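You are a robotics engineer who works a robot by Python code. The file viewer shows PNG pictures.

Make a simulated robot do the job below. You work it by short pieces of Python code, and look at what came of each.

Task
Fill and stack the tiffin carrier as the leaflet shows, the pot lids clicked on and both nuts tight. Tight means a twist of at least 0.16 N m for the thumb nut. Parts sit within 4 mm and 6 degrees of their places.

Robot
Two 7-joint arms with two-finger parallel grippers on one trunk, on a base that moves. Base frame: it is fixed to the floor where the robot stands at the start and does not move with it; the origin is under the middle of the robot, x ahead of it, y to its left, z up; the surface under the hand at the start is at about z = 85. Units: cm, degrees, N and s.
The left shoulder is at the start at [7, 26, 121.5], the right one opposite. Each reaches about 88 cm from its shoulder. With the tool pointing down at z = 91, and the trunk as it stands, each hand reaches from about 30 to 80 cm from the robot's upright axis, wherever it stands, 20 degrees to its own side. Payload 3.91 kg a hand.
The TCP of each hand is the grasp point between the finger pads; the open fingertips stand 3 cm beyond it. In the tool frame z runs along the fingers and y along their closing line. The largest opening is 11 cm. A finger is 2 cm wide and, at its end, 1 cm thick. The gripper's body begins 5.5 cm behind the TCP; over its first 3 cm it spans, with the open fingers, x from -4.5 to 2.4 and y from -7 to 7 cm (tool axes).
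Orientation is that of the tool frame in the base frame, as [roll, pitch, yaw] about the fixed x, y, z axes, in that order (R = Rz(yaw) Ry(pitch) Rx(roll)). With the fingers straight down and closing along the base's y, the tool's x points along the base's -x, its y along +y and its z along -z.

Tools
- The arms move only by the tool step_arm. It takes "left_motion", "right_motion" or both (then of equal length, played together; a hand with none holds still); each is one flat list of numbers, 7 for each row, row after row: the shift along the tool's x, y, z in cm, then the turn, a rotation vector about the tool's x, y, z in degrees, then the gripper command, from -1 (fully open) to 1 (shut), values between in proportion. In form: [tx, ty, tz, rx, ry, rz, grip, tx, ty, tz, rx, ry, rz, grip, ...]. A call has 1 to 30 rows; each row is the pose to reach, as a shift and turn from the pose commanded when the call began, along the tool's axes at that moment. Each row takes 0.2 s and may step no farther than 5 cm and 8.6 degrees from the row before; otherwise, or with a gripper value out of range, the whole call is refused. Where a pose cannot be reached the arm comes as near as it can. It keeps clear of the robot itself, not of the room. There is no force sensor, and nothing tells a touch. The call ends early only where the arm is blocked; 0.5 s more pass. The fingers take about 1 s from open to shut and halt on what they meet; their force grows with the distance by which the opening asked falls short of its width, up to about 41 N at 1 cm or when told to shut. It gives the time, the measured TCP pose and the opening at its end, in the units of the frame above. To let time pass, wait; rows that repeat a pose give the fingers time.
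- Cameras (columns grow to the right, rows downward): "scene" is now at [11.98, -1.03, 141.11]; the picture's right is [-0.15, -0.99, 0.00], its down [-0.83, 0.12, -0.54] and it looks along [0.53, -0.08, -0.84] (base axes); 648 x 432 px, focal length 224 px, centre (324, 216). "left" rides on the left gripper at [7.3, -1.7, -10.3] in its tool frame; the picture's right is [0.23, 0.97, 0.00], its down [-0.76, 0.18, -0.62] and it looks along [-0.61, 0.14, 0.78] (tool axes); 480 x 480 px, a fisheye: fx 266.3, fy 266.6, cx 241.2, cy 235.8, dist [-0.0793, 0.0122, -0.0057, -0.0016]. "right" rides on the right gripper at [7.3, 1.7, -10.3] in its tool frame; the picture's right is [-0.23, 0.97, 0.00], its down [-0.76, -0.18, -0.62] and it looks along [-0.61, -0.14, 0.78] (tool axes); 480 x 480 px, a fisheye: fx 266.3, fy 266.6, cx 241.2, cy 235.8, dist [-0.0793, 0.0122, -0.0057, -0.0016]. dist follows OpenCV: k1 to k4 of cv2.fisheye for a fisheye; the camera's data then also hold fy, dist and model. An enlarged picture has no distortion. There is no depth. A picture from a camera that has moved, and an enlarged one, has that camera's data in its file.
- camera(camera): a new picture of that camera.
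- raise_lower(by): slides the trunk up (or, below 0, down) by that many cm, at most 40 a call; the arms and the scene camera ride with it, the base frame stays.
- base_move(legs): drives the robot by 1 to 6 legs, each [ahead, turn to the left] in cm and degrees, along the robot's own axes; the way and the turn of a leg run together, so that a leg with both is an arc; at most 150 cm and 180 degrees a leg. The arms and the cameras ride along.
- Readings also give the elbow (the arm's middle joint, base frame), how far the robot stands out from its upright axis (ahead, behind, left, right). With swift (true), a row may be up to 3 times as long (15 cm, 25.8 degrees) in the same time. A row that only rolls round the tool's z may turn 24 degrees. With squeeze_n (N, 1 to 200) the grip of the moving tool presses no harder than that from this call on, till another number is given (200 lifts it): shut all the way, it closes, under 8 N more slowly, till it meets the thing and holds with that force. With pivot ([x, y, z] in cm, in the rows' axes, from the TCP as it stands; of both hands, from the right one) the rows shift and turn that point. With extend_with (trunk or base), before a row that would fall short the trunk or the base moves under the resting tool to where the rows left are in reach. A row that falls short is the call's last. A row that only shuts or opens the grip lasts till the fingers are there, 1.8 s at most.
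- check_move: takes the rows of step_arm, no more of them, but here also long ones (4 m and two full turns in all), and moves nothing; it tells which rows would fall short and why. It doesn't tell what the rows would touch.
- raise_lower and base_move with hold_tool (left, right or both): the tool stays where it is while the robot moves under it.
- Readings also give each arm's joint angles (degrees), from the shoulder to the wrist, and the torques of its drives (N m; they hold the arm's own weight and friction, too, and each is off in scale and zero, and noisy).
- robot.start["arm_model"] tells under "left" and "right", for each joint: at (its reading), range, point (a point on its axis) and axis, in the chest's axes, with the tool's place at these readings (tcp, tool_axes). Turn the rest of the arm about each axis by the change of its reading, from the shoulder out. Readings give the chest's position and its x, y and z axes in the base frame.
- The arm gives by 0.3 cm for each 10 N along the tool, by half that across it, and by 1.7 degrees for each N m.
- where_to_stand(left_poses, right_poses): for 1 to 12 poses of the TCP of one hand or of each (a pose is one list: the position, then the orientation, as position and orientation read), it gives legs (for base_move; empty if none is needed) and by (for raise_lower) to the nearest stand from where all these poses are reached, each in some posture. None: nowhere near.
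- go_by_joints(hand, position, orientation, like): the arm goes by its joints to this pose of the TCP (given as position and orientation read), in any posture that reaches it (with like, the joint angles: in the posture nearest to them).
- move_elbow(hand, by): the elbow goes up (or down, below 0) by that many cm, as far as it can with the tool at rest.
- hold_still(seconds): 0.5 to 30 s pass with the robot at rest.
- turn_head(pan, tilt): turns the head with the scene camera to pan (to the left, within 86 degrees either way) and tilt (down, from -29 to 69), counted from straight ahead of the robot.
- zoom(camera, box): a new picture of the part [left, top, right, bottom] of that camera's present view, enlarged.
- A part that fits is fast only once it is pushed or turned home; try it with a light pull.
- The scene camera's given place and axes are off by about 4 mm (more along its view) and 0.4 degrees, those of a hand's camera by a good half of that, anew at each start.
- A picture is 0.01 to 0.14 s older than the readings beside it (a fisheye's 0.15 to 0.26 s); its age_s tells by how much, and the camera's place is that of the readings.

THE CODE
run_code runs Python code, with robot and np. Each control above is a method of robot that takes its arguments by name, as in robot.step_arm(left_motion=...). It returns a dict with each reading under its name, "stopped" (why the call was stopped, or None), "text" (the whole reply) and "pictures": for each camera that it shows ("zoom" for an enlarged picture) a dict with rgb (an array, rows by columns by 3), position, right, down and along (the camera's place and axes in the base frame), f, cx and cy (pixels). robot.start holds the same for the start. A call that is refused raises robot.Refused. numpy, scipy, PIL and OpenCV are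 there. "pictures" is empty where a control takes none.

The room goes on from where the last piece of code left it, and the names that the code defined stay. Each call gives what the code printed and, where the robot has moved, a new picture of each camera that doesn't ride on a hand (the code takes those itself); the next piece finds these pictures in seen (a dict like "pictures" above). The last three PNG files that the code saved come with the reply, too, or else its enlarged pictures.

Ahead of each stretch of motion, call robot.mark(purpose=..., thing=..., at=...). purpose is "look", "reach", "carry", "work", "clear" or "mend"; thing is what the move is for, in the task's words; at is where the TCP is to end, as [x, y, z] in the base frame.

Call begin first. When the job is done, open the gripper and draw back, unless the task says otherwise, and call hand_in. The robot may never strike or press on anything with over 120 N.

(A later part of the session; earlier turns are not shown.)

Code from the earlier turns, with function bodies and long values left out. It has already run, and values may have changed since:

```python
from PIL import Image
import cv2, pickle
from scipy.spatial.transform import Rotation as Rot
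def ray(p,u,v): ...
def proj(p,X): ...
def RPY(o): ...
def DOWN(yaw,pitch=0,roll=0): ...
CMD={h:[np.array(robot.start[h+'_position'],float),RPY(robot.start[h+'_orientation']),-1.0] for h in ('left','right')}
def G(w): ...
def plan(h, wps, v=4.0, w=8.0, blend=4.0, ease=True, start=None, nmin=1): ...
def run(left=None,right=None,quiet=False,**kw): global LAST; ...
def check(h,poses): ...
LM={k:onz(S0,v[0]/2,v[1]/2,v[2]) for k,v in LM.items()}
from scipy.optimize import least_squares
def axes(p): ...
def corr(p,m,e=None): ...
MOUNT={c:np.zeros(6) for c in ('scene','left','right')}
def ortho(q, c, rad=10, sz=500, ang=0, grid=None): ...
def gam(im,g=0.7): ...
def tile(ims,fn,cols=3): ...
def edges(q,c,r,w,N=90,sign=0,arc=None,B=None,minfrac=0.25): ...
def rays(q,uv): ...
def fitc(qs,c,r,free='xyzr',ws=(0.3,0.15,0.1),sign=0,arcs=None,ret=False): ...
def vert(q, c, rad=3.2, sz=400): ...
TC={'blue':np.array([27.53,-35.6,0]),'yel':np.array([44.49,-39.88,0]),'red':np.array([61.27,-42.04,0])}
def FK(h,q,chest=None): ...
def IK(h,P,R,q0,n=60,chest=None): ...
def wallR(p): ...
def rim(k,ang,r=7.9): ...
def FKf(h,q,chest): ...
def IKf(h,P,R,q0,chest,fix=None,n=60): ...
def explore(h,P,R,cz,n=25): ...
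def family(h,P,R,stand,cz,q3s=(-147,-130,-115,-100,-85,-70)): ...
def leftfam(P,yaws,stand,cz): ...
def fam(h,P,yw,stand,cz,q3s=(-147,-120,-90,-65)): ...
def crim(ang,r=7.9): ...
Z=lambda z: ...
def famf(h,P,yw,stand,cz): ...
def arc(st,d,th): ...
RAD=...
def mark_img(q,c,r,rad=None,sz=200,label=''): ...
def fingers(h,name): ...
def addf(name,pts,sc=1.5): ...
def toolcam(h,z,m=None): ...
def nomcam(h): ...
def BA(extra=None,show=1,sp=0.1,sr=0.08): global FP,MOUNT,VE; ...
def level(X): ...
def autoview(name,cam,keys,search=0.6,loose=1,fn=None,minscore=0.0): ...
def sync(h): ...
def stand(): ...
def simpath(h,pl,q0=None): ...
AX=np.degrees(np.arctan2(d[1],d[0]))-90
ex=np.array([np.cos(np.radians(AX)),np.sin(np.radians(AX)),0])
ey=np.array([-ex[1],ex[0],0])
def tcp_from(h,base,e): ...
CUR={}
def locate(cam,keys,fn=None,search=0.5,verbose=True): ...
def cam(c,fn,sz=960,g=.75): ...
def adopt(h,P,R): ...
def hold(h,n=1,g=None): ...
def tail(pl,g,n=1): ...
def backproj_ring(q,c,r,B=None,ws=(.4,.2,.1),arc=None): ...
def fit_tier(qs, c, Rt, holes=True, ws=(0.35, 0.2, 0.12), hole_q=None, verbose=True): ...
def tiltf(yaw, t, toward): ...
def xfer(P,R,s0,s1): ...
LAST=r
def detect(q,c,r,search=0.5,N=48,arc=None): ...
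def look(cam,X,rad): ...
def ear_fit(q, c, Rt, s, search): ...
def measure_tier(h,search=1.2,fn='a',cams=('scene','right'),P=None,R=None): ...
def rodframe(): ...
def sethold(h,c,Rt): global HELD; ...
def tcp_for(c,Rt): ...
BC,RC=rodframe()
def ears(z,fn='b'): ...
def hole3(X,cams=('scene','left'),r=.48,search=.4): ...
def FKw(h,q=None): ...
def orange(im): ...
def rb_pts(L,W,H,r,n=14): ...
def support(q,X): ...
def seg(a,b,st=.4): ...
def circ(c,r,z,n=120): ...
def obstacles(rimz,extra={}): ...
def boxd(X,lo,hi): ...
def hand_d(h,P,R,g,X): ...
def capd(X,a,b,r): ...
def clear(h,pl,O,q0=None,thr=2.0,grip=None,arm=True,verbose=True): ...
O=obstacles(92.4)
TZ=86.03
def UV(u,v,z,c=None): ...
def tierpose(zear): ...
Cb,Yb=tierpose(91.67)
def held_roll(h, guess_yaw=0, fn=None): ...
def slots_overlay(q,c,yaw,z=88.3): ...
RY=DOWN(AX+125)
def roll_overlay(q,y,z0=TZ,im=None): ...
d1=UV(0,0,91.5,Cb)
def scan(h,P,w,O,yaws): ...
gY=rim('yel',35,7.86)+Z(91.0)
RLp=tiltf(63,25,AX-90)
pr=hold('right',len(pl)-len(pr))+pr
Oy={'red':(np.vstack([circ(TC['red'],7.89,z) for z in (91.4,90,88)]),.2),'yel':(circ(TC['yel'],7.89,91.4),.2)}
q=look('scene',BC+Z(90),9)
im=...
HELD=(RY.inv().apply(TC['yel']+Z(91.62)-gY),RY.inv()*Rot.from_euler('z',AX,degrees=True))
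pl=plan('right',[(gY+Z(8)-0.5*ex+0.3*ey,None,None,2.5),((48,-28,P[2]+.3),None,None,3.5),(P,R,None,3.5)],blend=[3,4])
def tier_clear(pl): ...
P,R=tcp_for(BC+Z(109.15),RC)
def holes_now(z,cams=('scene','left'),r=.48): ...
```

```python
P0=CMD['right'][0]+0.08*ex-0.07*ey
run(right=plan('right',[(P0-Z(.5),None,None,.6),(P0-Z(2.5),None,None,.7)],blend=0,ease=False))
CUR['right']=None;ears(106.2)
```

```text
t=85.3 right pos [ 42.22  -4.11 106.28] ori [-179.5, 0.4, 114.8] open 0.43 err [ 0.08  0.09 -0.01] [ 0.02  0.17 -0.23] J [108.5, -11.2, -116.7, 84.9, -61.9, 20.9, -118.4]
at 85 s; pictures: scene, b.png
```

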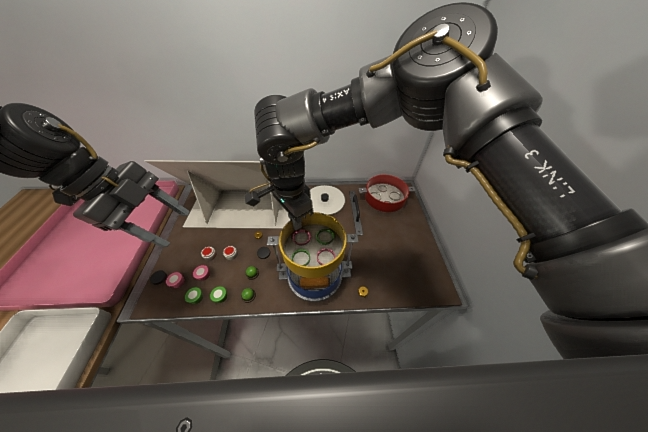

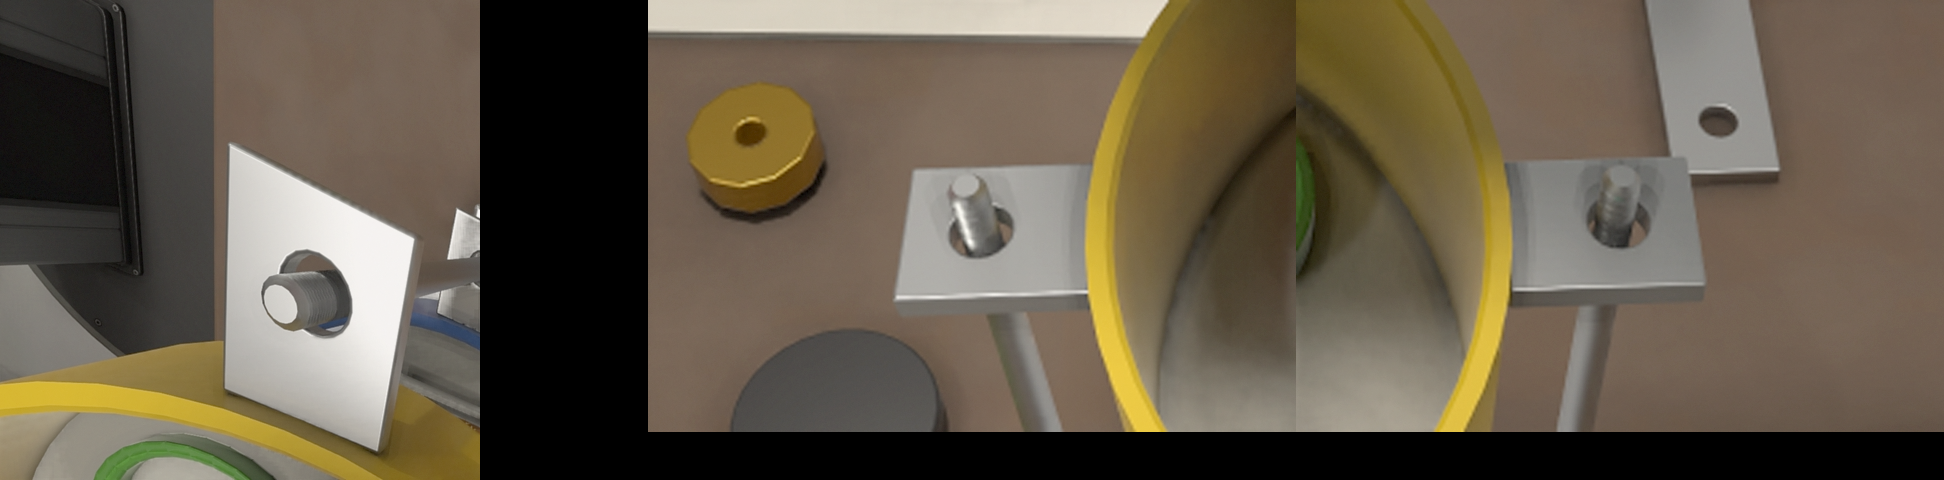

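```python
P0=CMD['right'][0]+0.04*ey
pl=plan('right',[(P0-Z(8.1),None,None,2.0),(P0-Z(9.1),None,None,.45)],blend=0);clear('right',pl,O,thr=3,grip=G(2.2))
run(right=pl);print(LAST['right_joint torques'])
print(hole3(LM['rodLt']*[1,1,0]+Z(96.9)))
q=look('scene',BC+Z(94),12); Image.fromarray(gam(q['rgb'])).resize((1296,864),Image.LANCZOS).save('a.png')
ql=look('left',BC+Z(93)+8*ey,6); Image.fromarray(gam(ql['rgb'])).resize((864,864),Image.LANCZOS).save('c.png')
```

```text
right 8 rows; ikerr 0.0 wall 28.1 q [99, -13, -123, 81, -57, 14, -120] {'rodL-cam': (1.8, 6), 'tier-tip': (2.0, 7), 'rodL-brk': (2.7, 7)}
t=87.3 right pos [42.14 -3.96 97.15] ori [-179.2, 0.3, 114.8] open 0.43 err [-0.01  0.2  -0.04] [-0.02  0.49 -0.23] J [97.4, -12.8, -120.5, 79.3, -60.1, 13.2, -121.6] 
[28.21, 3.58, 7.06, -3.0, -0.15, 0.18, 0.01]
(array([36.92,  2.3 , 96.72]), array([0.03, 0.03]))
at 87 s; pictures: scene, a.png, c.png
```

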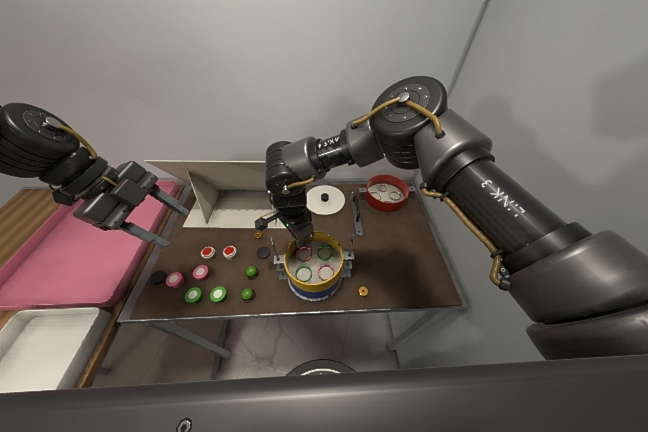

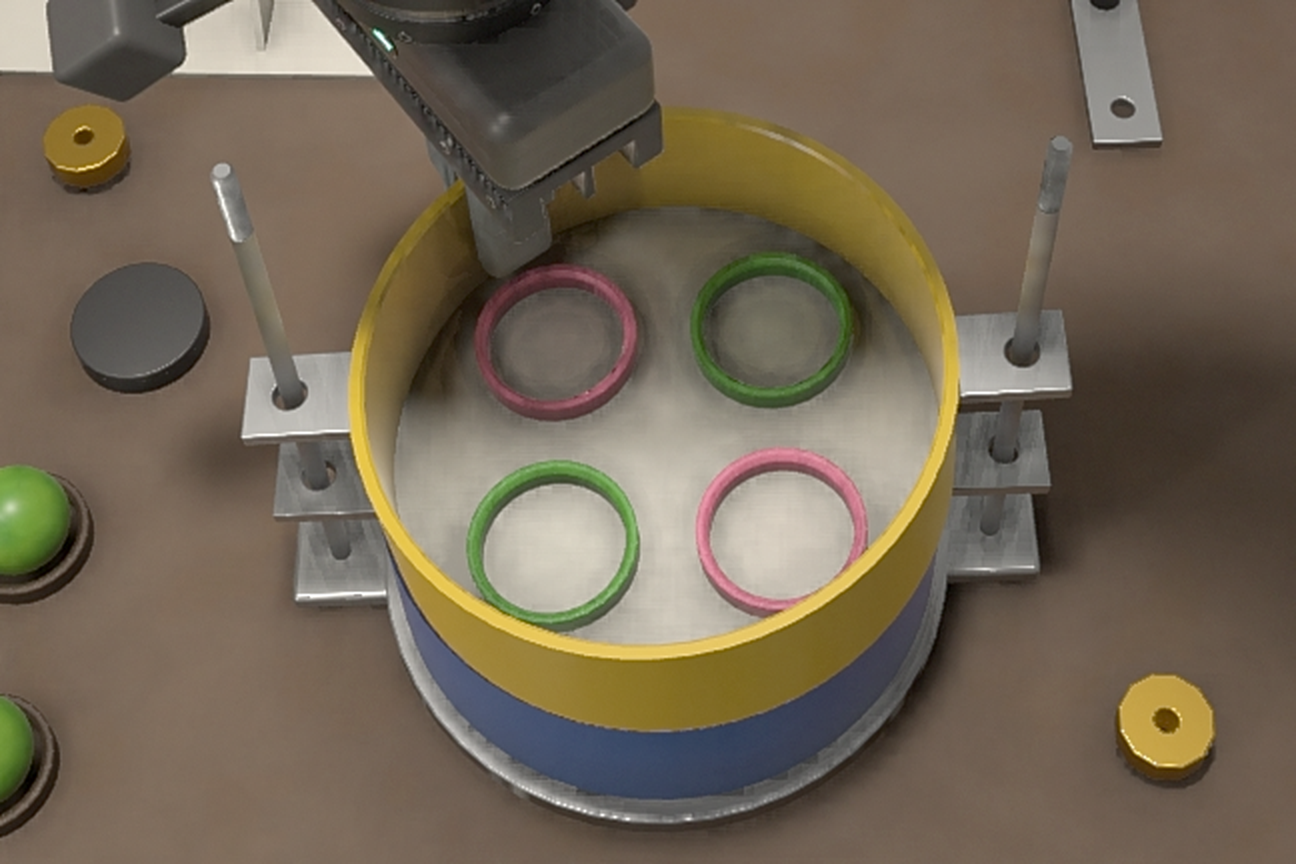

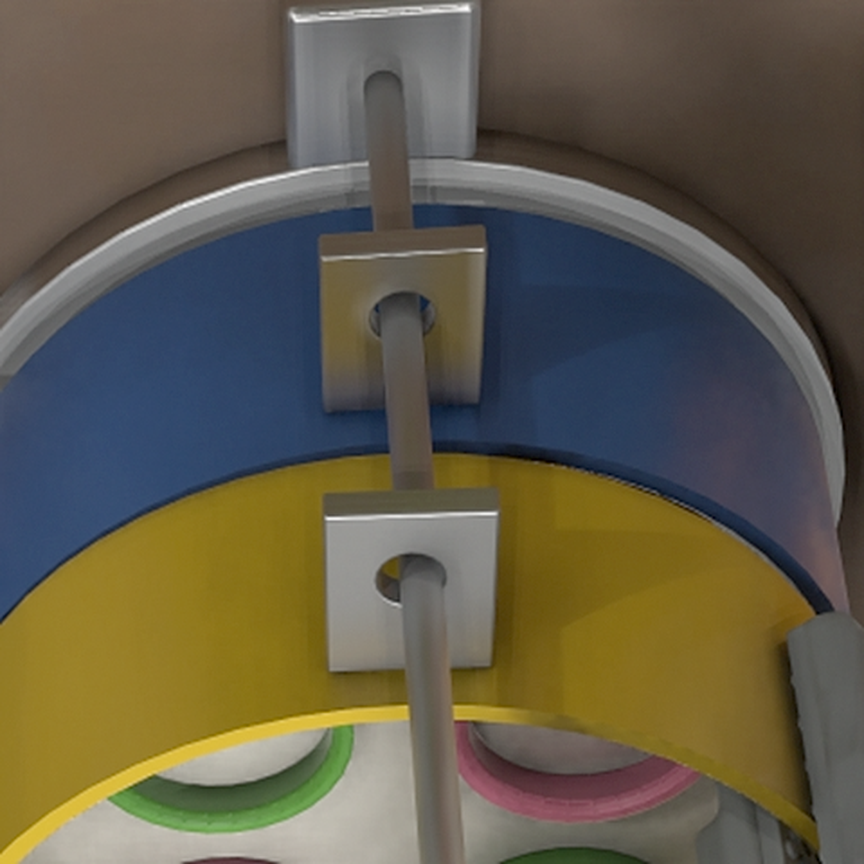

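```python
robot.mark(purpose='clear',thing='yellow tier',at=(CMD['right'][0]+Z(7)).round(1).tolist())
run(right=hold('right',1,G(2.0)))
locate('scene',['rodLt','rodRt','g2','pot2','nutR','barN','lid2'])
print(hole3(LM['rodLt']*[1,1,0]+Z(96.7)));Cy,Yy=tierpose(96.65)
q=look('scene',BC+Z(94),12)
c,Rt=fit_tier([q,look('left',BC+Z(97),10)],Cy+Z(97.35),Rot.from_euler('z',Yy,degrees=True))
Image.fromarray(gam(q['rgb'])).resize((1296,864),Image.LANCZOS).save('a.png')
ql=look('left',BC+Z(93)+8*ey,6); Image.fromarray(gam(ql['rgb'])).resize((864,864),Image.LANCZOS).save('c.png')
```

```text
t=88.1 right pos [42.24 -4.21 96.97] ori [-179.7, 0.7, 114.7] open 2.05 err [ 0.09 -0.05 -0.22] [-0.17 -0.14 -0.33] J [97.3, -12.7, -120.6, 79.9, -59.9, 12.4, -121.3] 
scene [-0.01 -0.01  0.01  0.    0.    0.  ] {'rodLt': 0.0, 'rodRt': 0.01, 'g2': 0.0, 'pot2': 0.0, 'nutR': 0.01, 'barN': 0.01, 'lid2': 0.0}
(array([37.01,  2.11, 96.72]), array([0.03, 0.03]))
tier off u,v [ 0.07 -0.13] yaw -10.8 spacing 19.61
tier [35.18 -7.51 97.47] rpy [ -0.13  -0.03 -10.82] med 0.021 [74, 72, 95, 87]
at 88 s; pictures: scene, a.png, c.png
```

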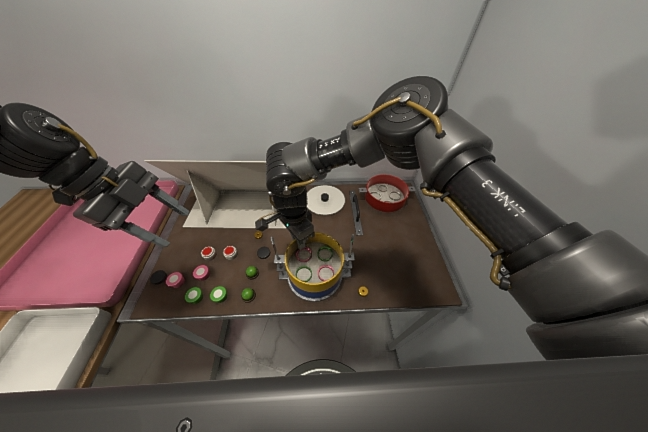

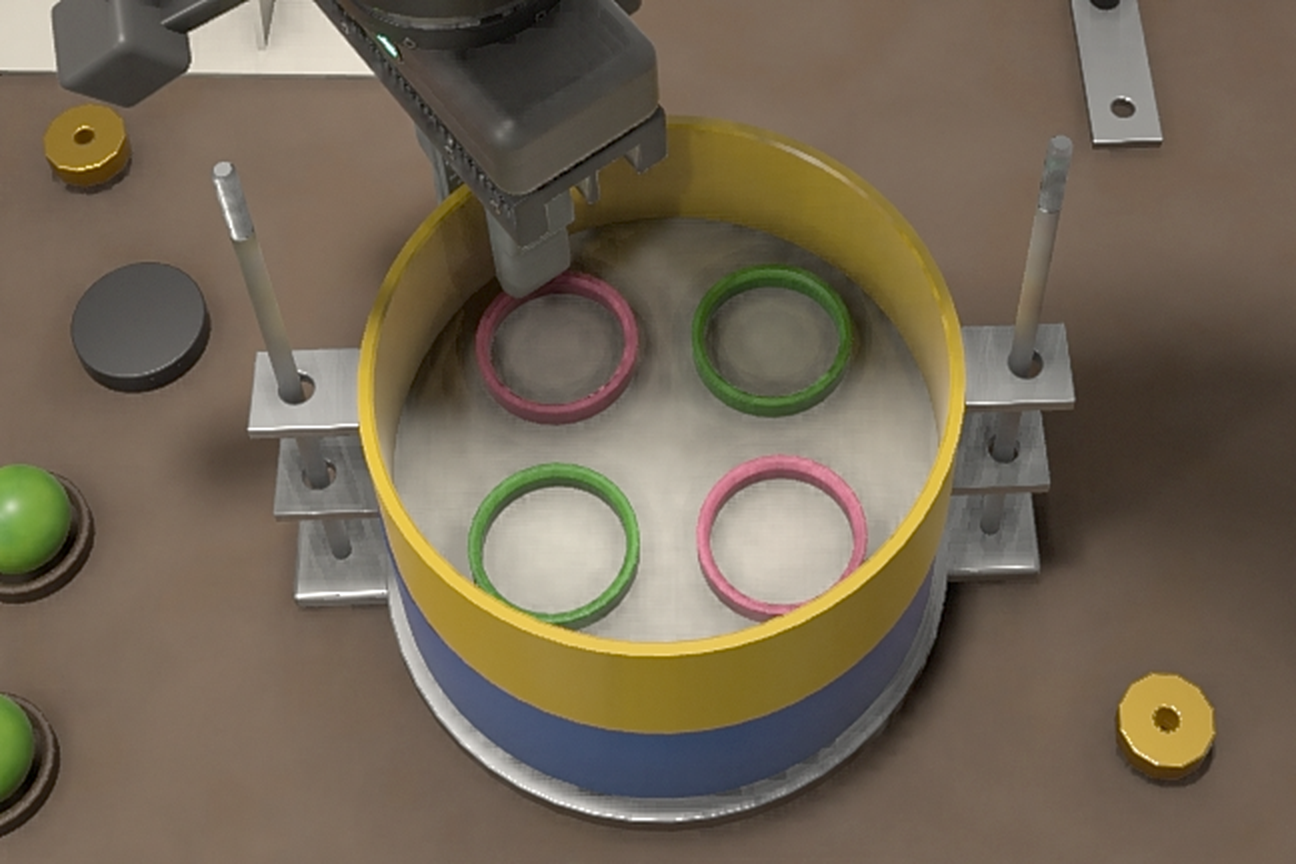

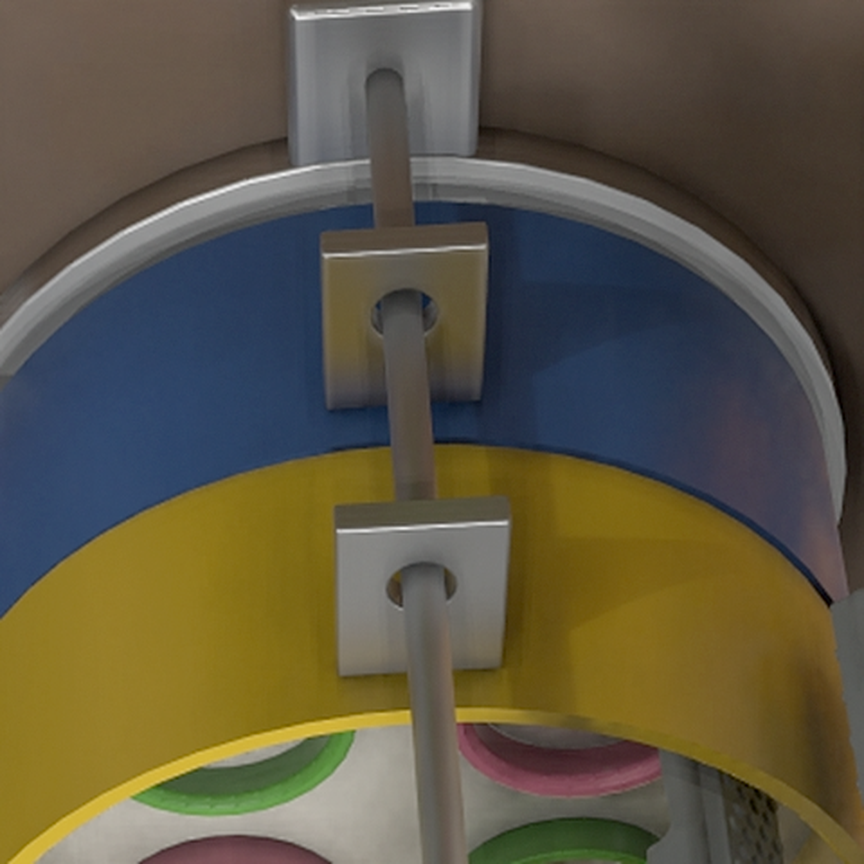

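```python
qs=[look('scene',UV(a*3.11,b*3.11,93.3,Cy),3.2) for a,b in ((1,-1),(-1,1),(-1,-1))]
for q,(a,b) in zip(qs,((1,-1),(-1,1),(-1,-1))):
    X=UV(a*3.11,b*3.11,93.3,Cy)
    for nm,z,r,arc_ in (('top inner',93.3,2.0,(100,240)),('top outer',93.3,2.38,(-80,60)),('bottom inner',92.6,2.0,(-80,60)),('bottom outer',92.6,2.38,(100,240))):
        x,info=fitc([q],UV(a*3.11,b*3.11,z,Cy),r,'r',ws=(.15,.1),arcs=[arc_]);print(nm,x[3].round(2),end='; ')
    print()
tile([gam(ortho(q,UV(a*3.11,b*3.11,93.3,Cy),3,420,AX,.5)) for q,(a,b) in zip(qs,((1,-1),(-1,1),(-1,-1)))]+[vert(look('scene',LM['p2'],4),[*LM['p2'][:2],87.5],3.2,420),vert(look('scene',LM['pot2'],4),[*LM['pot2'][:2],87.5],3.2,420)],'a')
O=obstacles(97.47)
P0=CMD['right'][0];gR=rim('red',150,7.86)+Z(91.0);RR=DOWN(AX+60)
pr=plan('right',[(P0+Z(6.5),None,None,3),((49,-17,103),DOWN(85),None),(gR+Z(8),RR,G(2.2))],blend=[1.5,5]);q=clear('right',pr,O,thr=3)
clear('right',plan('right',[(gR,None,None)],start=pr[-1]),O,q);print(check('right',pr+plan('right',[(gR,None,None)],start=pr[-1]))['text'])
adopt('left',*locate('left',['g2','pot2','lid2','nutL','rodLt','g1']))
```

```text
top inner 2.04; top outer 2.34; bottom inner 1.98; bottom outer 2.32; 
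top inner 2.01; top outer 2.35; bottom inner 1.98; bottom outer 2.31; 
top inner 2.01; top outer 2.36; bottom inner 1.98; bottom outer 2.31; 
right 12 rows; ikerr 0.0 wall 14.1 q [94, 9, -128, 44, -65, 29, -109] {'rodL-cam': (2.2, 0), 'tier-tip': (0.5, 0), 'tier-fing': (1.4, 0)}
right 3 rows; ikerr 0.0 wall 14.9 q [84, 5, -133, 33, -58, 31, -110] {}
every row is in reach
left true tcp [ 37.94  20.99 117.87] true-cmd [-0.06 -0.01 -0.13] [-0.16 -0.31 -0.12] {'g2': 0.01, 'pot2': 0.01, 'lid2': 0.03, 'nutL': 0.01, 'rodLt': 0.01}
at 88 s; pictures: scene, a.png
```

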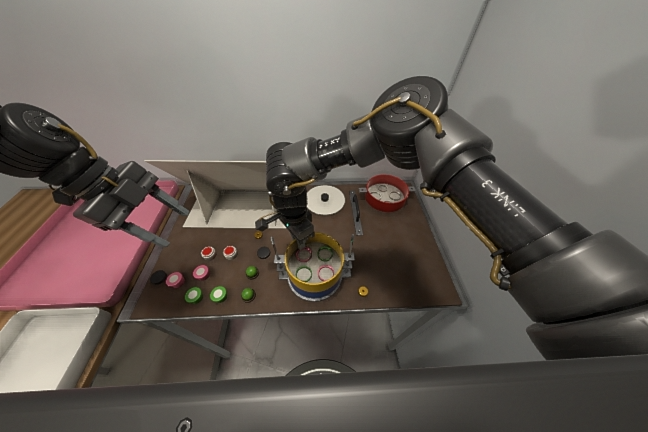

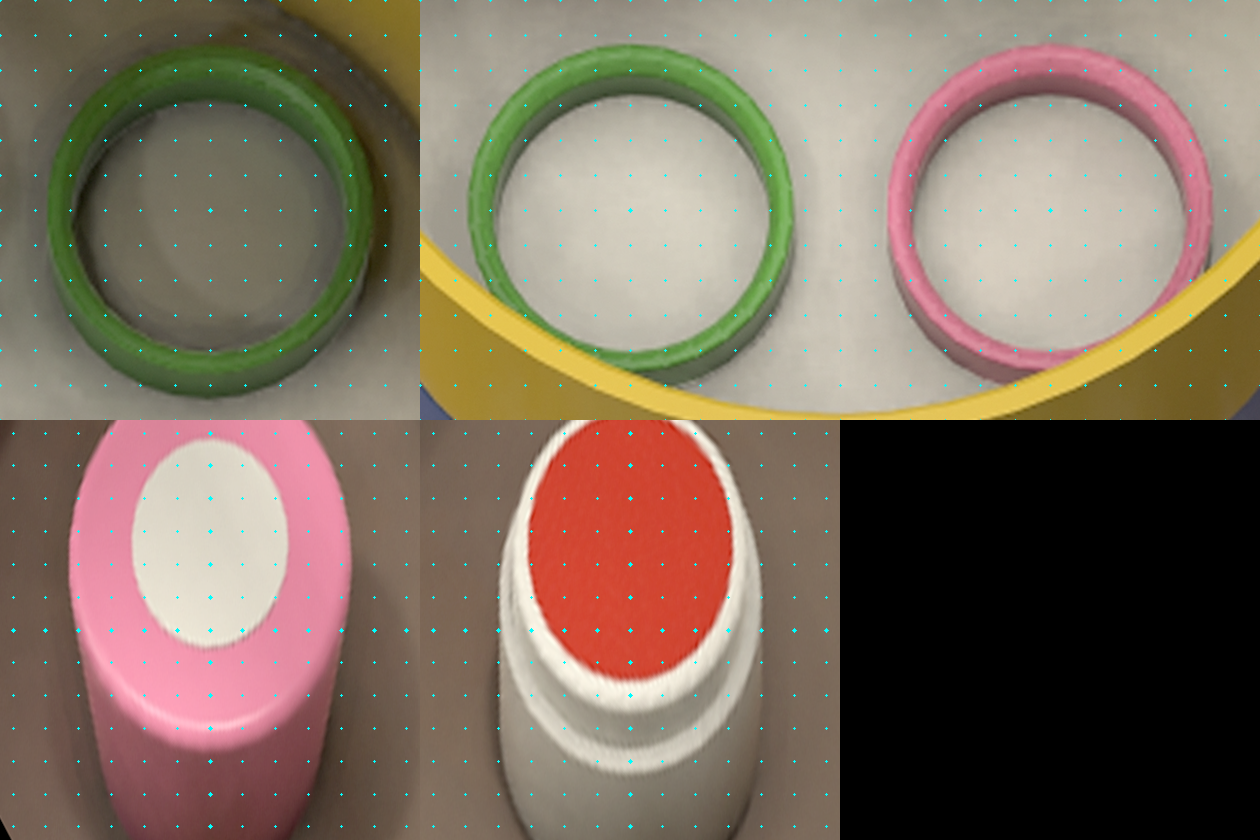

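```python
def arcfor(q,c,mode,half=75):
    if mode=='all': return None
    a=np.degrees(np.arctan2(*(q['position']-c)[1::-1]))+(180 if mode=='far' else 0); return (a-half,a+half)
def ring_model(c,ztop,zfl,ri,ro): 
    c=np.array(c)*[1,1,0];return (c+Z(ztop),ro+.5,[(c+Z(ztop),ro,'far'),(c+Z(ztop),ri,'near'),(c+Z(zfl),ri-.02,'far'),(c+Z(zfl),ro-.02,'near')])
def disc_model(c,r): return (np.array(c),r+.6,[(np.array(c),r,'all')])
def occl(h,q,X):
    # is the sight line from the hand camera to X cut by the fingers or the body?
    P,R,_=CMD[h];g=G(LAST[h+'_opening']);bad=np.zeros(len(X),bool)
    for t in np.linspace(.1,.97,25):
        D=hand_d(h,P,R,g,q['position']+(X-q['position'])*t);bad|=(np.minimum(np.minimum(D['tip'],D['fing']),D['body'])<.15)
    return bad
def refine(cm,models,fn=None,block=None,verbose=True,e0=None,ws=(.25,.14,.08)):
    base=robot.camera(camera=cm)['pictures'][cm];c0=corr(base,MOUNT[cm]);zs=[]
    for c,rad,cs in models:
        u,v=proj(c0,c)
        if not(10<u<470 and 10<v<470) or (c-c0['position'])@c0['along']<=0: continue
        pts=proj(c0,circ(c,rad,c[2],16));lo=np.maximum(pts.min(0)-4,0);hi=np.minimum(pts.max(0)+4,479)
        try: zs.append((robot.zoom(camera=cm,box=[int(lo[0]),int(lo[1]),int(hi[0]),int(hi[1])])['pictures']['zoom'],cs))
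        except Exception as ex_: pass
    e=np.zeros(6) if e0 is None else e0;sg=np.array([.12]*3+[.1]*3)
    for w in ws:
        E=[]
        for z,cs in zs:
            q=corr(z,MOUNT[cm],e)
            for c,r,mode in cs:
                uv=edges(q,c,r,min(w,r*.4),N=48,arc=arcfor(q,c,mode),minfrac=.4)
                if len(uv)==0: continue
                d=rays(q,uv);X=q['position']+d*((c[2]-q['position'][2])/d[:,2])[:,None];ok=~occl(cm,q,X)
                if block is not None: ok&=~block(q['position'],X)
                if ok.sum()>3: E.append((z,uv[ok],c,r))
        def f(y):
            out=[]
            for z,uv,c,r in E:
                q=corr(z,MOUNT[cm],y);d=rays(q,uv);X=q['position']+d*((c[2]-q['position'][2])/d[:,2])[:,None];out.append((np.linalg.norm(X[:,:2]-c[:2],axis=1)-r)/max(w/4,.025))
            return np.concatenate(out+[y/sg*2])
        s=least_squares(f,e,loss='cauchy');e=s.x
    CUR[cm]=e;P,R=tcp_from(cm,base,e);res=np.abs(s.fun[:-6])*.025
    if verbose: print(cm,'true-cmd',P-CMD[cm][0],(R*CMD[cm][1].inv()).as_rotvec(degrees=True),'n',len(res),'med',np.median(res).round(3),'inl',(res<.05).mean().round(2))
    if fn:
        ims=[]
        for z,cs in zs:
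            q=corr(z,MOUNT[cm],e);im=gam(q['rgb']).copy()
            for c,r,mode in cs:
                a=arcfor(q,c,mode) or (0,360);a=np.radians(np.linspace(*a,24))
                for u,v in proj(q,c+r*np.c_[np.cos(a),np.sin(a),0*a]):
                    if abs(u)<3000 and abs(v)<3000: cv2.circle(im,(int(u),int(v)),1,(0,255,255),-1)
            ims.append(cv2.resize(im,(360,360),interpolation=cv2.INTER_AREA))
        tile(ims,fn,4)
    return P,R
def inhand(h,ztop,r,search=.5,fn=None,arc=None):
    # centre of a level circle, in the tool frame (tool z = ztop)
    b=robot.camera(camera=h)['pictures'][h];t=toolcam(h,b);X=np.array([0,0,ztop],float);pts=proj(t,circ(X,r+search+.3,ztop,16));lo=pts.min(0);hi=pts.max(0)
    z=toolcam(h,robot.zoom(camera=h,box=[int(lo[0]),int(lo[1]),int(hi[0]),int(hi[1])])['pictures']['zoom'])
    x,sc,info=detect(z,X,r,search,arc=arc)
    xr,inf2=fitc([z],x,r,'xyz',ws=(.1,.06),arcs=[arc] if arc else None)
    im=gam(z['rgb']).copy()
    for u,v in proj(z,circ(x,r,ztop,24)): cv2.circle(im,(int(u),int(v)),1,(0,255,255),-1)
    print('in hand',x,sc,info,'free z',xr[:3],inf2);return x,im
def cupblock(C,r,z0,z1):
    def b(o,X):
        bad=np.zeros(len(X),bool)
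        for c in np.atleast_2d(C):
            for z in np.linspace(z0,z1,8):
                p=o+(X-o)*((z-o[2])/(X[:,2]-o[2]))[:,None];bad|=(np.linalg.norm(p[:,:2]-c[:2],axis=1)<r+.15)&(z>X[:,2])
        return bad
    return b
gp=LM['p2']*[1,1,0]+Z(TZ+4.2);Rp=DOWN(35)
pl=plan('left',[(gp+Z(12),Rp,G(5.6)),(gp+Z(4.5),None,None,3)],blend=5);clear('left',pl,O,thr=3)
robot.mark(purpose='reach',thing='pink cup',at=gp.round(1).tolist())
run(left=pl,right=pr);print(LAST['right_elbow'],wallR(LAST['right_elbow']))
TABLE=lambda ks:[disc_model(LM[k],RAD[k]) for k in ks]
P,R=refine('left',TABLE(['p2','p1','g1','g2','pot1','pot2']),'a')
```

```text
left 9 rows; ikerr 0.0 wall 96.8 q [97, 49, -124, 114, -62, -7, 17] {}
t=91.3 left pos [42.56 26.41 94.85] ori [179.9, 0.1, 35.4] open 6.04 err [-0.1   0.16  0.12] [-0.14  0.02  0.4 ] J [97.7, 48.7, -125.2, 114.5, -60.9, -7.0, 18.1] 
t=91.3 right pos [ 55.41 -36.72  98.83] ori [-179.7, 0.1, 49.0] open 2.18 err [ 0.02 -0.02 -0.17] [ 0.12  0.29 -0.16] J [93.8, 9.0, -127.7, 43.7, -65.3, 29.0, -109.5] 
[31.33, -37.5, 131.93] 14.410432331908646
left true-cmd [-0.14  0.03  0.18] [ 0.18 -0.02  0.29] n 210 med 0.011 inl 1.0
at 91 s; pictures: scene, a.png
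```

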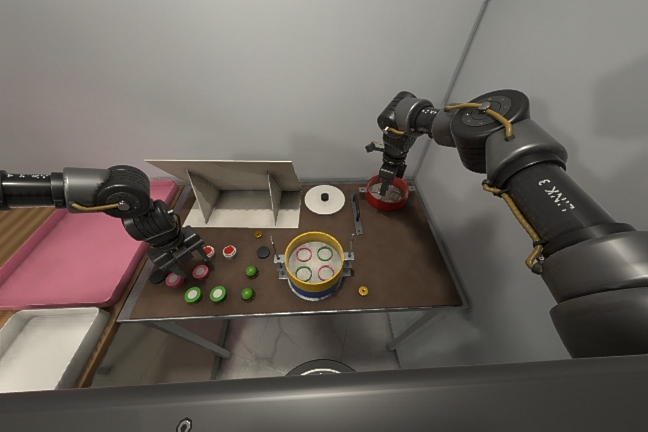

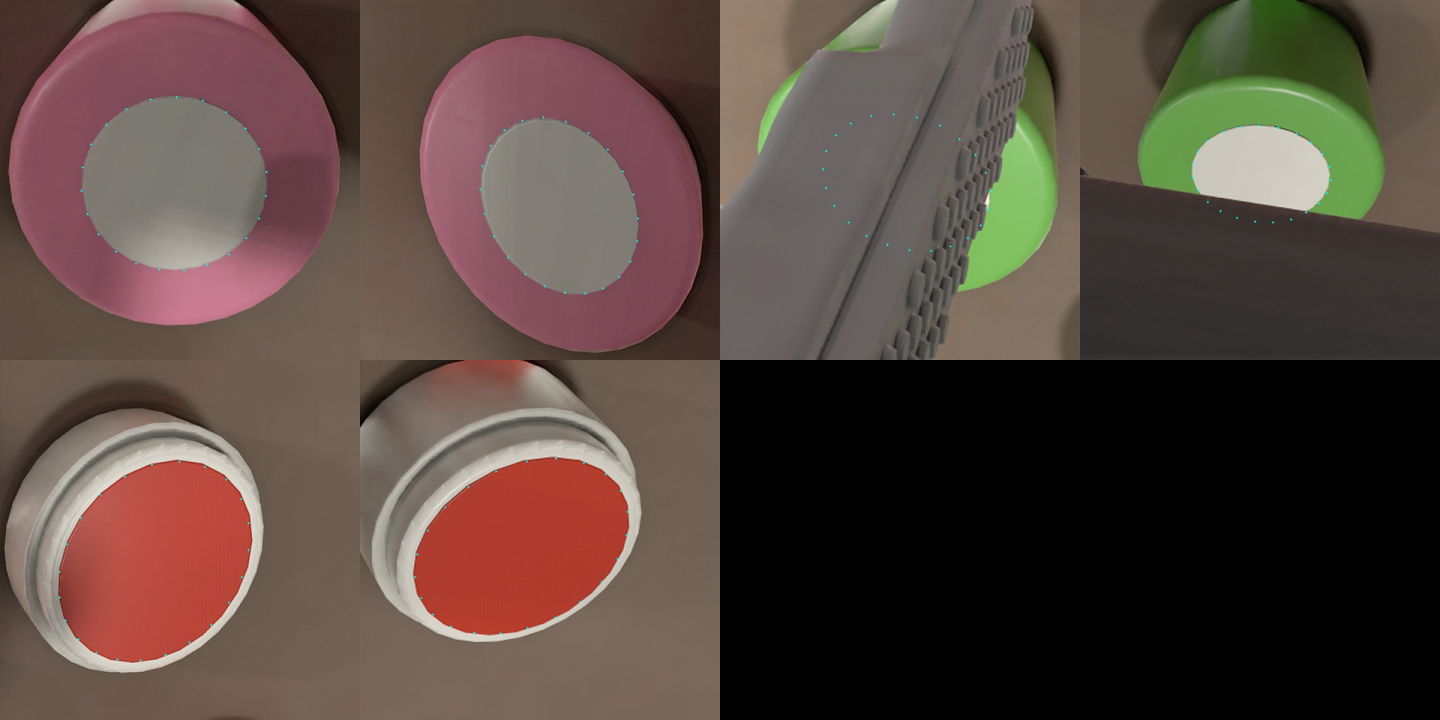

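```python
def setg(pl,g,i0=0,i1=None): return [[p,R,(g if (i>=i0 and (i1 is None or i<i1)) else g0)] for i,(p,R,g0) in enumerate(pl)]
adopt('left',P,R)
run(left=tail(tail(plan('left',[(gp,Rp,None)],v=2.2),G(5.6)),1.0),squeeze_n=12)
CUPH=LM['p2'][2]-TZ
x,im=inhand('left',gp[2]-LM['p2'][2],1.2);tile([im],'a',1)
```

```text
t=93.8 left pos [42.74 26.42 90.03] ori [179.9, 0.1, 34.8] open 4.27 err [ 0.08  0.17 -0.2 ] [-0.14  0.02 -0.2 ] J [89.1, 47.9, -122.2, 108.9, -58.6, -10.6, 13.3] 
in hand [-0.12 -0.    1.35] 0.95 (90, 0.004) free z [-0.14 -0.    1.38] (90, 0.003)
at 94 s; pictures: scene, a.png
```

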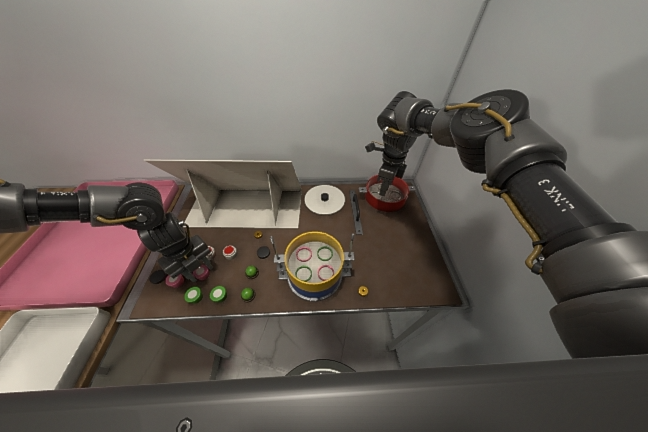

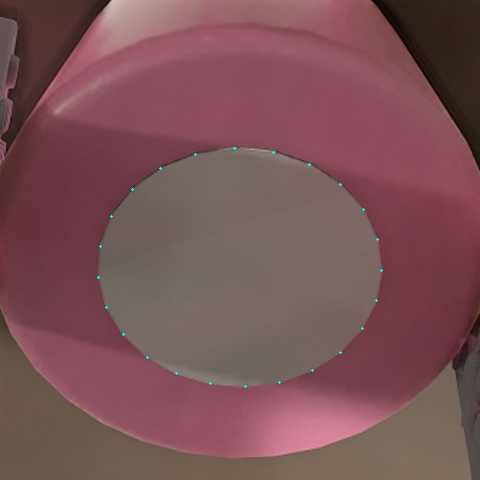

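```python
def held_obs(pl,off,r,z0,z1,O):
    m=9
    for P_,R_,g in pl:
        for n,(X,rr) in O.items():
            T=R_.inv().apply(X-P_)-[off[0],off[1],0];m=min(m,np.hypot(np.maximum(np.hypot(T[:,0],T[:,1])-r,0),np.maximum(np.maximum(z0-T[:,2],T[:,2]-z1),0)).min()-rr)
    return round(m,1)
RINGS={(a,b):UV(a*3.11,b*3.11,0,Cy) for a in (1,-1) for b in (1,-1)};FILLED=[]
def yellow_models():
    M=[ring_model(c,93.3,92.58,2.01,2.35) for k,c in RINGS.items() if k not in FILLED]
    for a in range(0,360,60):
        pass
    return M+[disc_model(PLACED[k],1.2) for k in FILLED]+[(Cy+Z(97.47),8.2,[(Cy+Z(97.45),8.09,'far'),(Cy+Z(97.45),7.69,'near'),(Cy+Z(92.58),7.69,'far')])]
PLACED={}
def carry_cup(key,off,yaw,name):
    global TGT
    Rd=DOWN(yaw);TGT=RINGS[key]+Z(92.58+CUPH)-Rd.apply(off);P0=CMD['left'][0];su=key[0]
    robot.mark(purpose='carry',thing=name,at=TGT.round(1).tolist())
    pl=plan('left',[(P0+Z(7),None,None,3),(UV(6.8*su,12,103.8),Rd,None),(UV(5.5*su,4,103.8),None,None),(TGT+Z(6.3),None,None),(TGT+Z(1.7),None,None,2.5)],blend=[2.5,4,3,1.2])
    clear('left',pl,O,grip=G(4.3),thr=2);a=clear('left',pl,{k:O[k] for k in ('rodL','rodR','leaf','ears')},grip=G(4.3),verbose=False);b=held_obs(pl,off,2.15,off[2],off[2]+CUPH,O);print('cup clearance',b)
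    if a<0.6 or b<0.6: raise RuntimeError('tight')
    run(left=pl)
    P,R=refine('left',yellow_models(),'a',block=cupblock(TGT+Rd.apply(off),2.15,TGT[2]+1.7-off[2]-CUPH,TGT[2]+1.7-off[2]))
    x,im=inhand('left',off[2],1.2);d=P+R.apply(x)-RINGS[key];print('cup - seat u,v,z',np.array([d@ex,d@ey,d[2]-CUPH-92.58]));return d
d=carry_cup((-1,-1),np.array([-.13,0,1.37]),35,'pink cup')
```

```text
left 15 rows; ikerr 0.0 wall 62.9 q [96, -6, -111, 105, -68, 1, 66] {'rodL-body': (1.9, 8), 'rodR-body': (0.7, 14), 'tier-tip': (1.5, 14), 'tier-fing': (1.6, 14)}
cup clearance 1.1
t=97.3 left pos [31.58 -9.96 98.43] ori [-180.0, 0.1, 34.8] open 4.27 err [-0.14 -0.04 -0.07] [-0.06  0.08 -0.2 ] J [95.5, -6.6, -110.9, 104.4, -67.7, 0.0, 65.2] 
left true-cmd [ 0.1   0.04 -0.04] [-0.02  0.65 -0.25] n 604 med 0.009 inl 0.88
in hand [-0.13 -0.    1.37] 1.01 (90, 0.003) free z [-0.13 -0.    1.37] (90, 0.004)
cup - seat u,v,z [0.07 0.06 1.66]
at 97 s; pictures: scene, a.png
```

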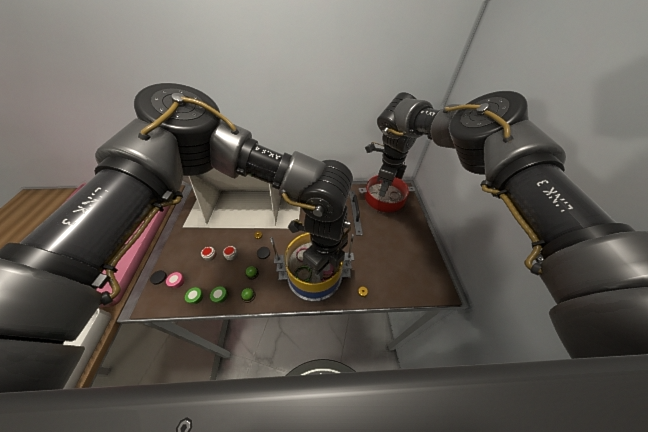

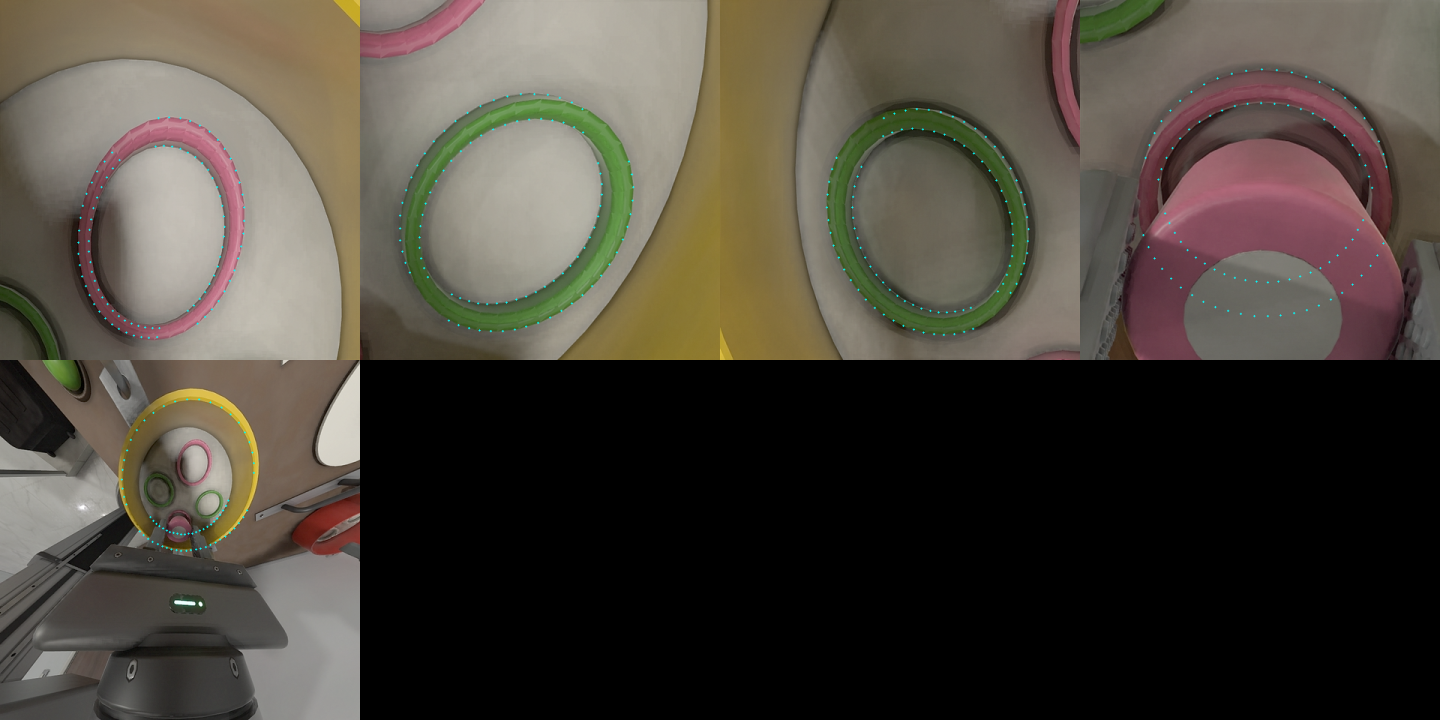

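```python
def set_down(d,wopen,dz=0.08):
    P0=CMD['left'][0];P1=P0-[d[0]*.8,d[1]*.8,0]
    return run(left=tail(tail(plan('left',[(P1-Z(.5),None,None,.8),(P1-Z(d[2]-CUPH-92.58-dz),None,None,.8)],blend=0,ease=False),1.0),G(wopen)))
def fetch_cup(k,yaw,su,name):
    P0=CMD['left'][0];gp=LM[k]*[1,1,0]+Z(TZ+4.2);Rp=DOWN(yaw)
    robot.mark(purpose='reach',thing=name,at=gp.round(1).tolist())
    pl=plan('left',[(P0+Z(7),None,None,3),(UV(5.5*su,4,103.8),None,None),(UV(6.8*su,12,103.8),None,None),(gp+Z(9),Rp,None),(gp,None,None,2.5)],blend=[1.2,3,4,3])
    pl=setg(pl,G(5.6),4)
    clear('left',pl,O,thr=2);a=clear('left',pl,{k:O[k] for k in ('rodL','rodR','leaf','ears')},verbose=False)
    if a<0.6: raise RuntimeError('tight')
    run(left=tail(tail(pl,G(5.6)),1.0),squeeze_n=12)
    x,im=inhand('left',1.37,1.2);xr=inhand_last[0];return xr,im
_inh=inhand
inhand_last=[None]
def inhand(h,ztop,r,search=.5,fn=None,arc=None):
    b=robot.camera(camera=h)['pictures'][h];t=toolcam(h,b);X=np.array([0,0,ztop],float);pts=proj(t,circ(X,r+search+.3,ztop,16));lo=pts.min(0);hi=pts.max(0)
    z=toolcam(h,robot.zoom(camera=h,box=[int(lo[0]),int(lo[1]),int(hi[0]),int(hi[1])])['pictures']['zoom'])
    x,sc,info=detect(z,X,r,search,arc=arc)
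    xr,inf2=fitc([z],x,r,'xyz',ws=(.1,.06),arcs=[arc] if arc else None);inhand_last[0]=xr[:3]
    im=gam(z['rgb']).copy()
    for u,v in proj(z,circ(xr,r,xr[2],24)): cv2.circle(im,(int(u),int(v)),1,(0,255,255),-1)
    print('in hand',x,sc,info,'free z',xr[:3],inf2);return x,im
def check_cup(key):
    X=RINGS[key]+Z(92.58+CUPH);q=look('scene',X,3.2);x,sc,info=detect(q,X,1.2,.6);xr,_=fitc([q],x,2.15,'xy',ws=(.1,))
    PLACED[key]=x;FILLED.append(key) if key not in FILLED else None;dd=x-X;print(key,'cup off u,v',np.array([dd@ex,dd@ey]),info)
set_down(d,5.0)
off,im=fetch_cup('p1',35,-1,'pink cup')
locate('scene',['rodLt','rodRt','nutL','nutR','barN','lid2']);check_cup((-1,-1))
tile([im,gam(look('scene',BC+Z(96),10)['rgb'])],'a',2)
```

```text
t=98.4 left pos [ 31.59 -10.04  96.92] ori [-180.0, 0.1, 34.8] open 4.96 err [-0.06 -0.09  0.01] [-0.06  0.08 -0.2 ] J [93.6, -6.9, -112.2, 103.0, -67.0, -1.4, 64.1] 
left 18 rows; ikerr 0.0 wall 62.9 q [89, 58, -123, 108, -58, -10, 2] {'rodR-body': (0.7, 1), 'tier-tip': (1.2, 0), 'tier-fing': (1.4, 0), 'ears-tip': (1.9, 0), 'rodL-body': (2.0, 6)}
t=103.8 left pos [41.98 33.74 90.05] ori [180.0, 0.1, 34.7] open 4.23 err [-0.05  0.08 -0.18] [-0.06  0.08 -0.3 ] J [88.6, 58.5, -122.4, 107.5, -57.7, -10.2, 1.4] 
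in hand [-0.06  0.    1.37] 0.98 (90, 0.002) free z [-0.05 -0.    1.36] (90, 0.003)
scene [-0.   -0.01 -0.   -0.    0.01  0.01] {'rodLt': 0.01, 'rodRt': 0.01, 'nutL': 0.01, 'nutR': 0.01, 'barN': 0.01, 'lid2': 0.01}
(-1, -1) cup off u,v [0.01 0.01] (90, 0.01)
at 104 s; pictures: scene, a.png
```

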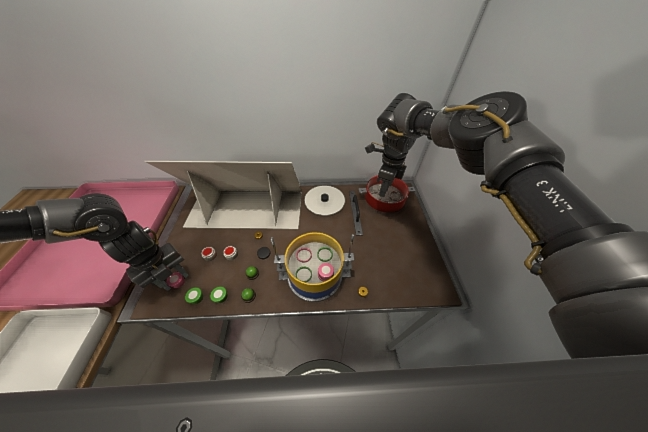

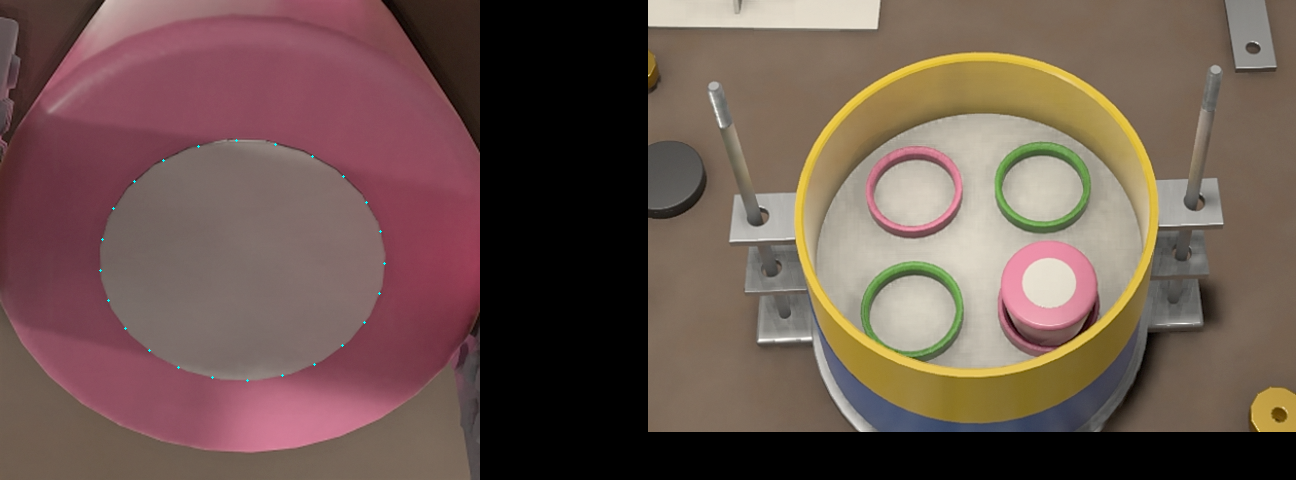

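```python
d=carry_cup((1,1),off,37,'pink cup')
if np.hypot(d[0],d[1])<0.3 and abs(d[2]-CUPH-92.58-1.7)<.3:
    set_down(d,5.0)
    off,im=fetch_cup('g2',122,1,'green cup')
    locate('scene',['rodLt','rodRt','nutL','nutR','barN','lid2']);check_cup((1,1))
    tile([im,gam(look('scene',BC+Z(96),10)['rgb'])],'b',2)
```

```text
left 16 rows; ikerr 0.0 wall 69.8 q [94, 4, -109, 100, -71, 0, 53] {'rodL-motor': (1.6, 10), 'rodL-body': (0.9, 13), 'tier-tip': (1.3, 15), 'tier-fing': (1.4, 15)}
cup clearance 1.2
t=107.5 left pos [38.89 -4.85 98.56] ori [179.8, 0.2, 36.9] open 4.23 err [-0.04  0.18  0.08] [-0.28  0.04 -0.1 ] J [95.7, 3.6, -112.2, 100.8, -67.2, 1.6, 53.7] 
left true-cmd [-0.09  0.07 -0.25] [-0.28  0.01 -0.16] n 158 med 0.02 inl 0.83
in hand [-0.05 -0.    1.36] 0.98 (90, 0.003) free z [-0.04 -0.    1.34] (90, 0.004)
cup - seat u,v,z [-0.1   0.05  1.45]
t=108.7 left pos [38.9  -4.91 97.16] ori [179.9, 0.2, 36.9] open 4.95 err [-0.1   0.17  0.04] [-0.2  0.1 -0.1] J [94.2, 3.2, -113.1, 99.3, -66.6, 0.6, 52.7] 
left 19 rows; ikerr 0.0 wall 69.4 q [84, 42, -118, 125, -65, -22, 121] {'rodL-body': (1.0, 1), 'tier-tip': (1.0, 0), 'tier-fing': (1.4, 0), 'rodL-motor': (1.3, 5)}
t=114.5 left pos [34.38 20.79 90.21] ori [-180.0, 0.1, 121.8] open 4.27 err [-0.1   0.09 -0.02] [-0.08 -0.05 -0.2 ] J [84.9, 42.2, -119.7, 125.0, -63.8, -21.5, 121.1] 
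in hand [-0.05 -0.02  1.37] 1.3 (90, 0.007) free z [-0.1  -0.01  1.45] (90, 0.003)
scene [-0.01 -0.01  0.01 -0.01  0.    0.01] {'rodLt': 0.0, 'rodRt': 0.01, 'nutL': 0.01, 'nutR': 0.01, 'barN': 0.0, 'lid2': 0.01}
(1, 1) cup off u,v [0.11 0.09] (90, 0.008)
at 115 s; pictures: scene, a.png, b.png
```

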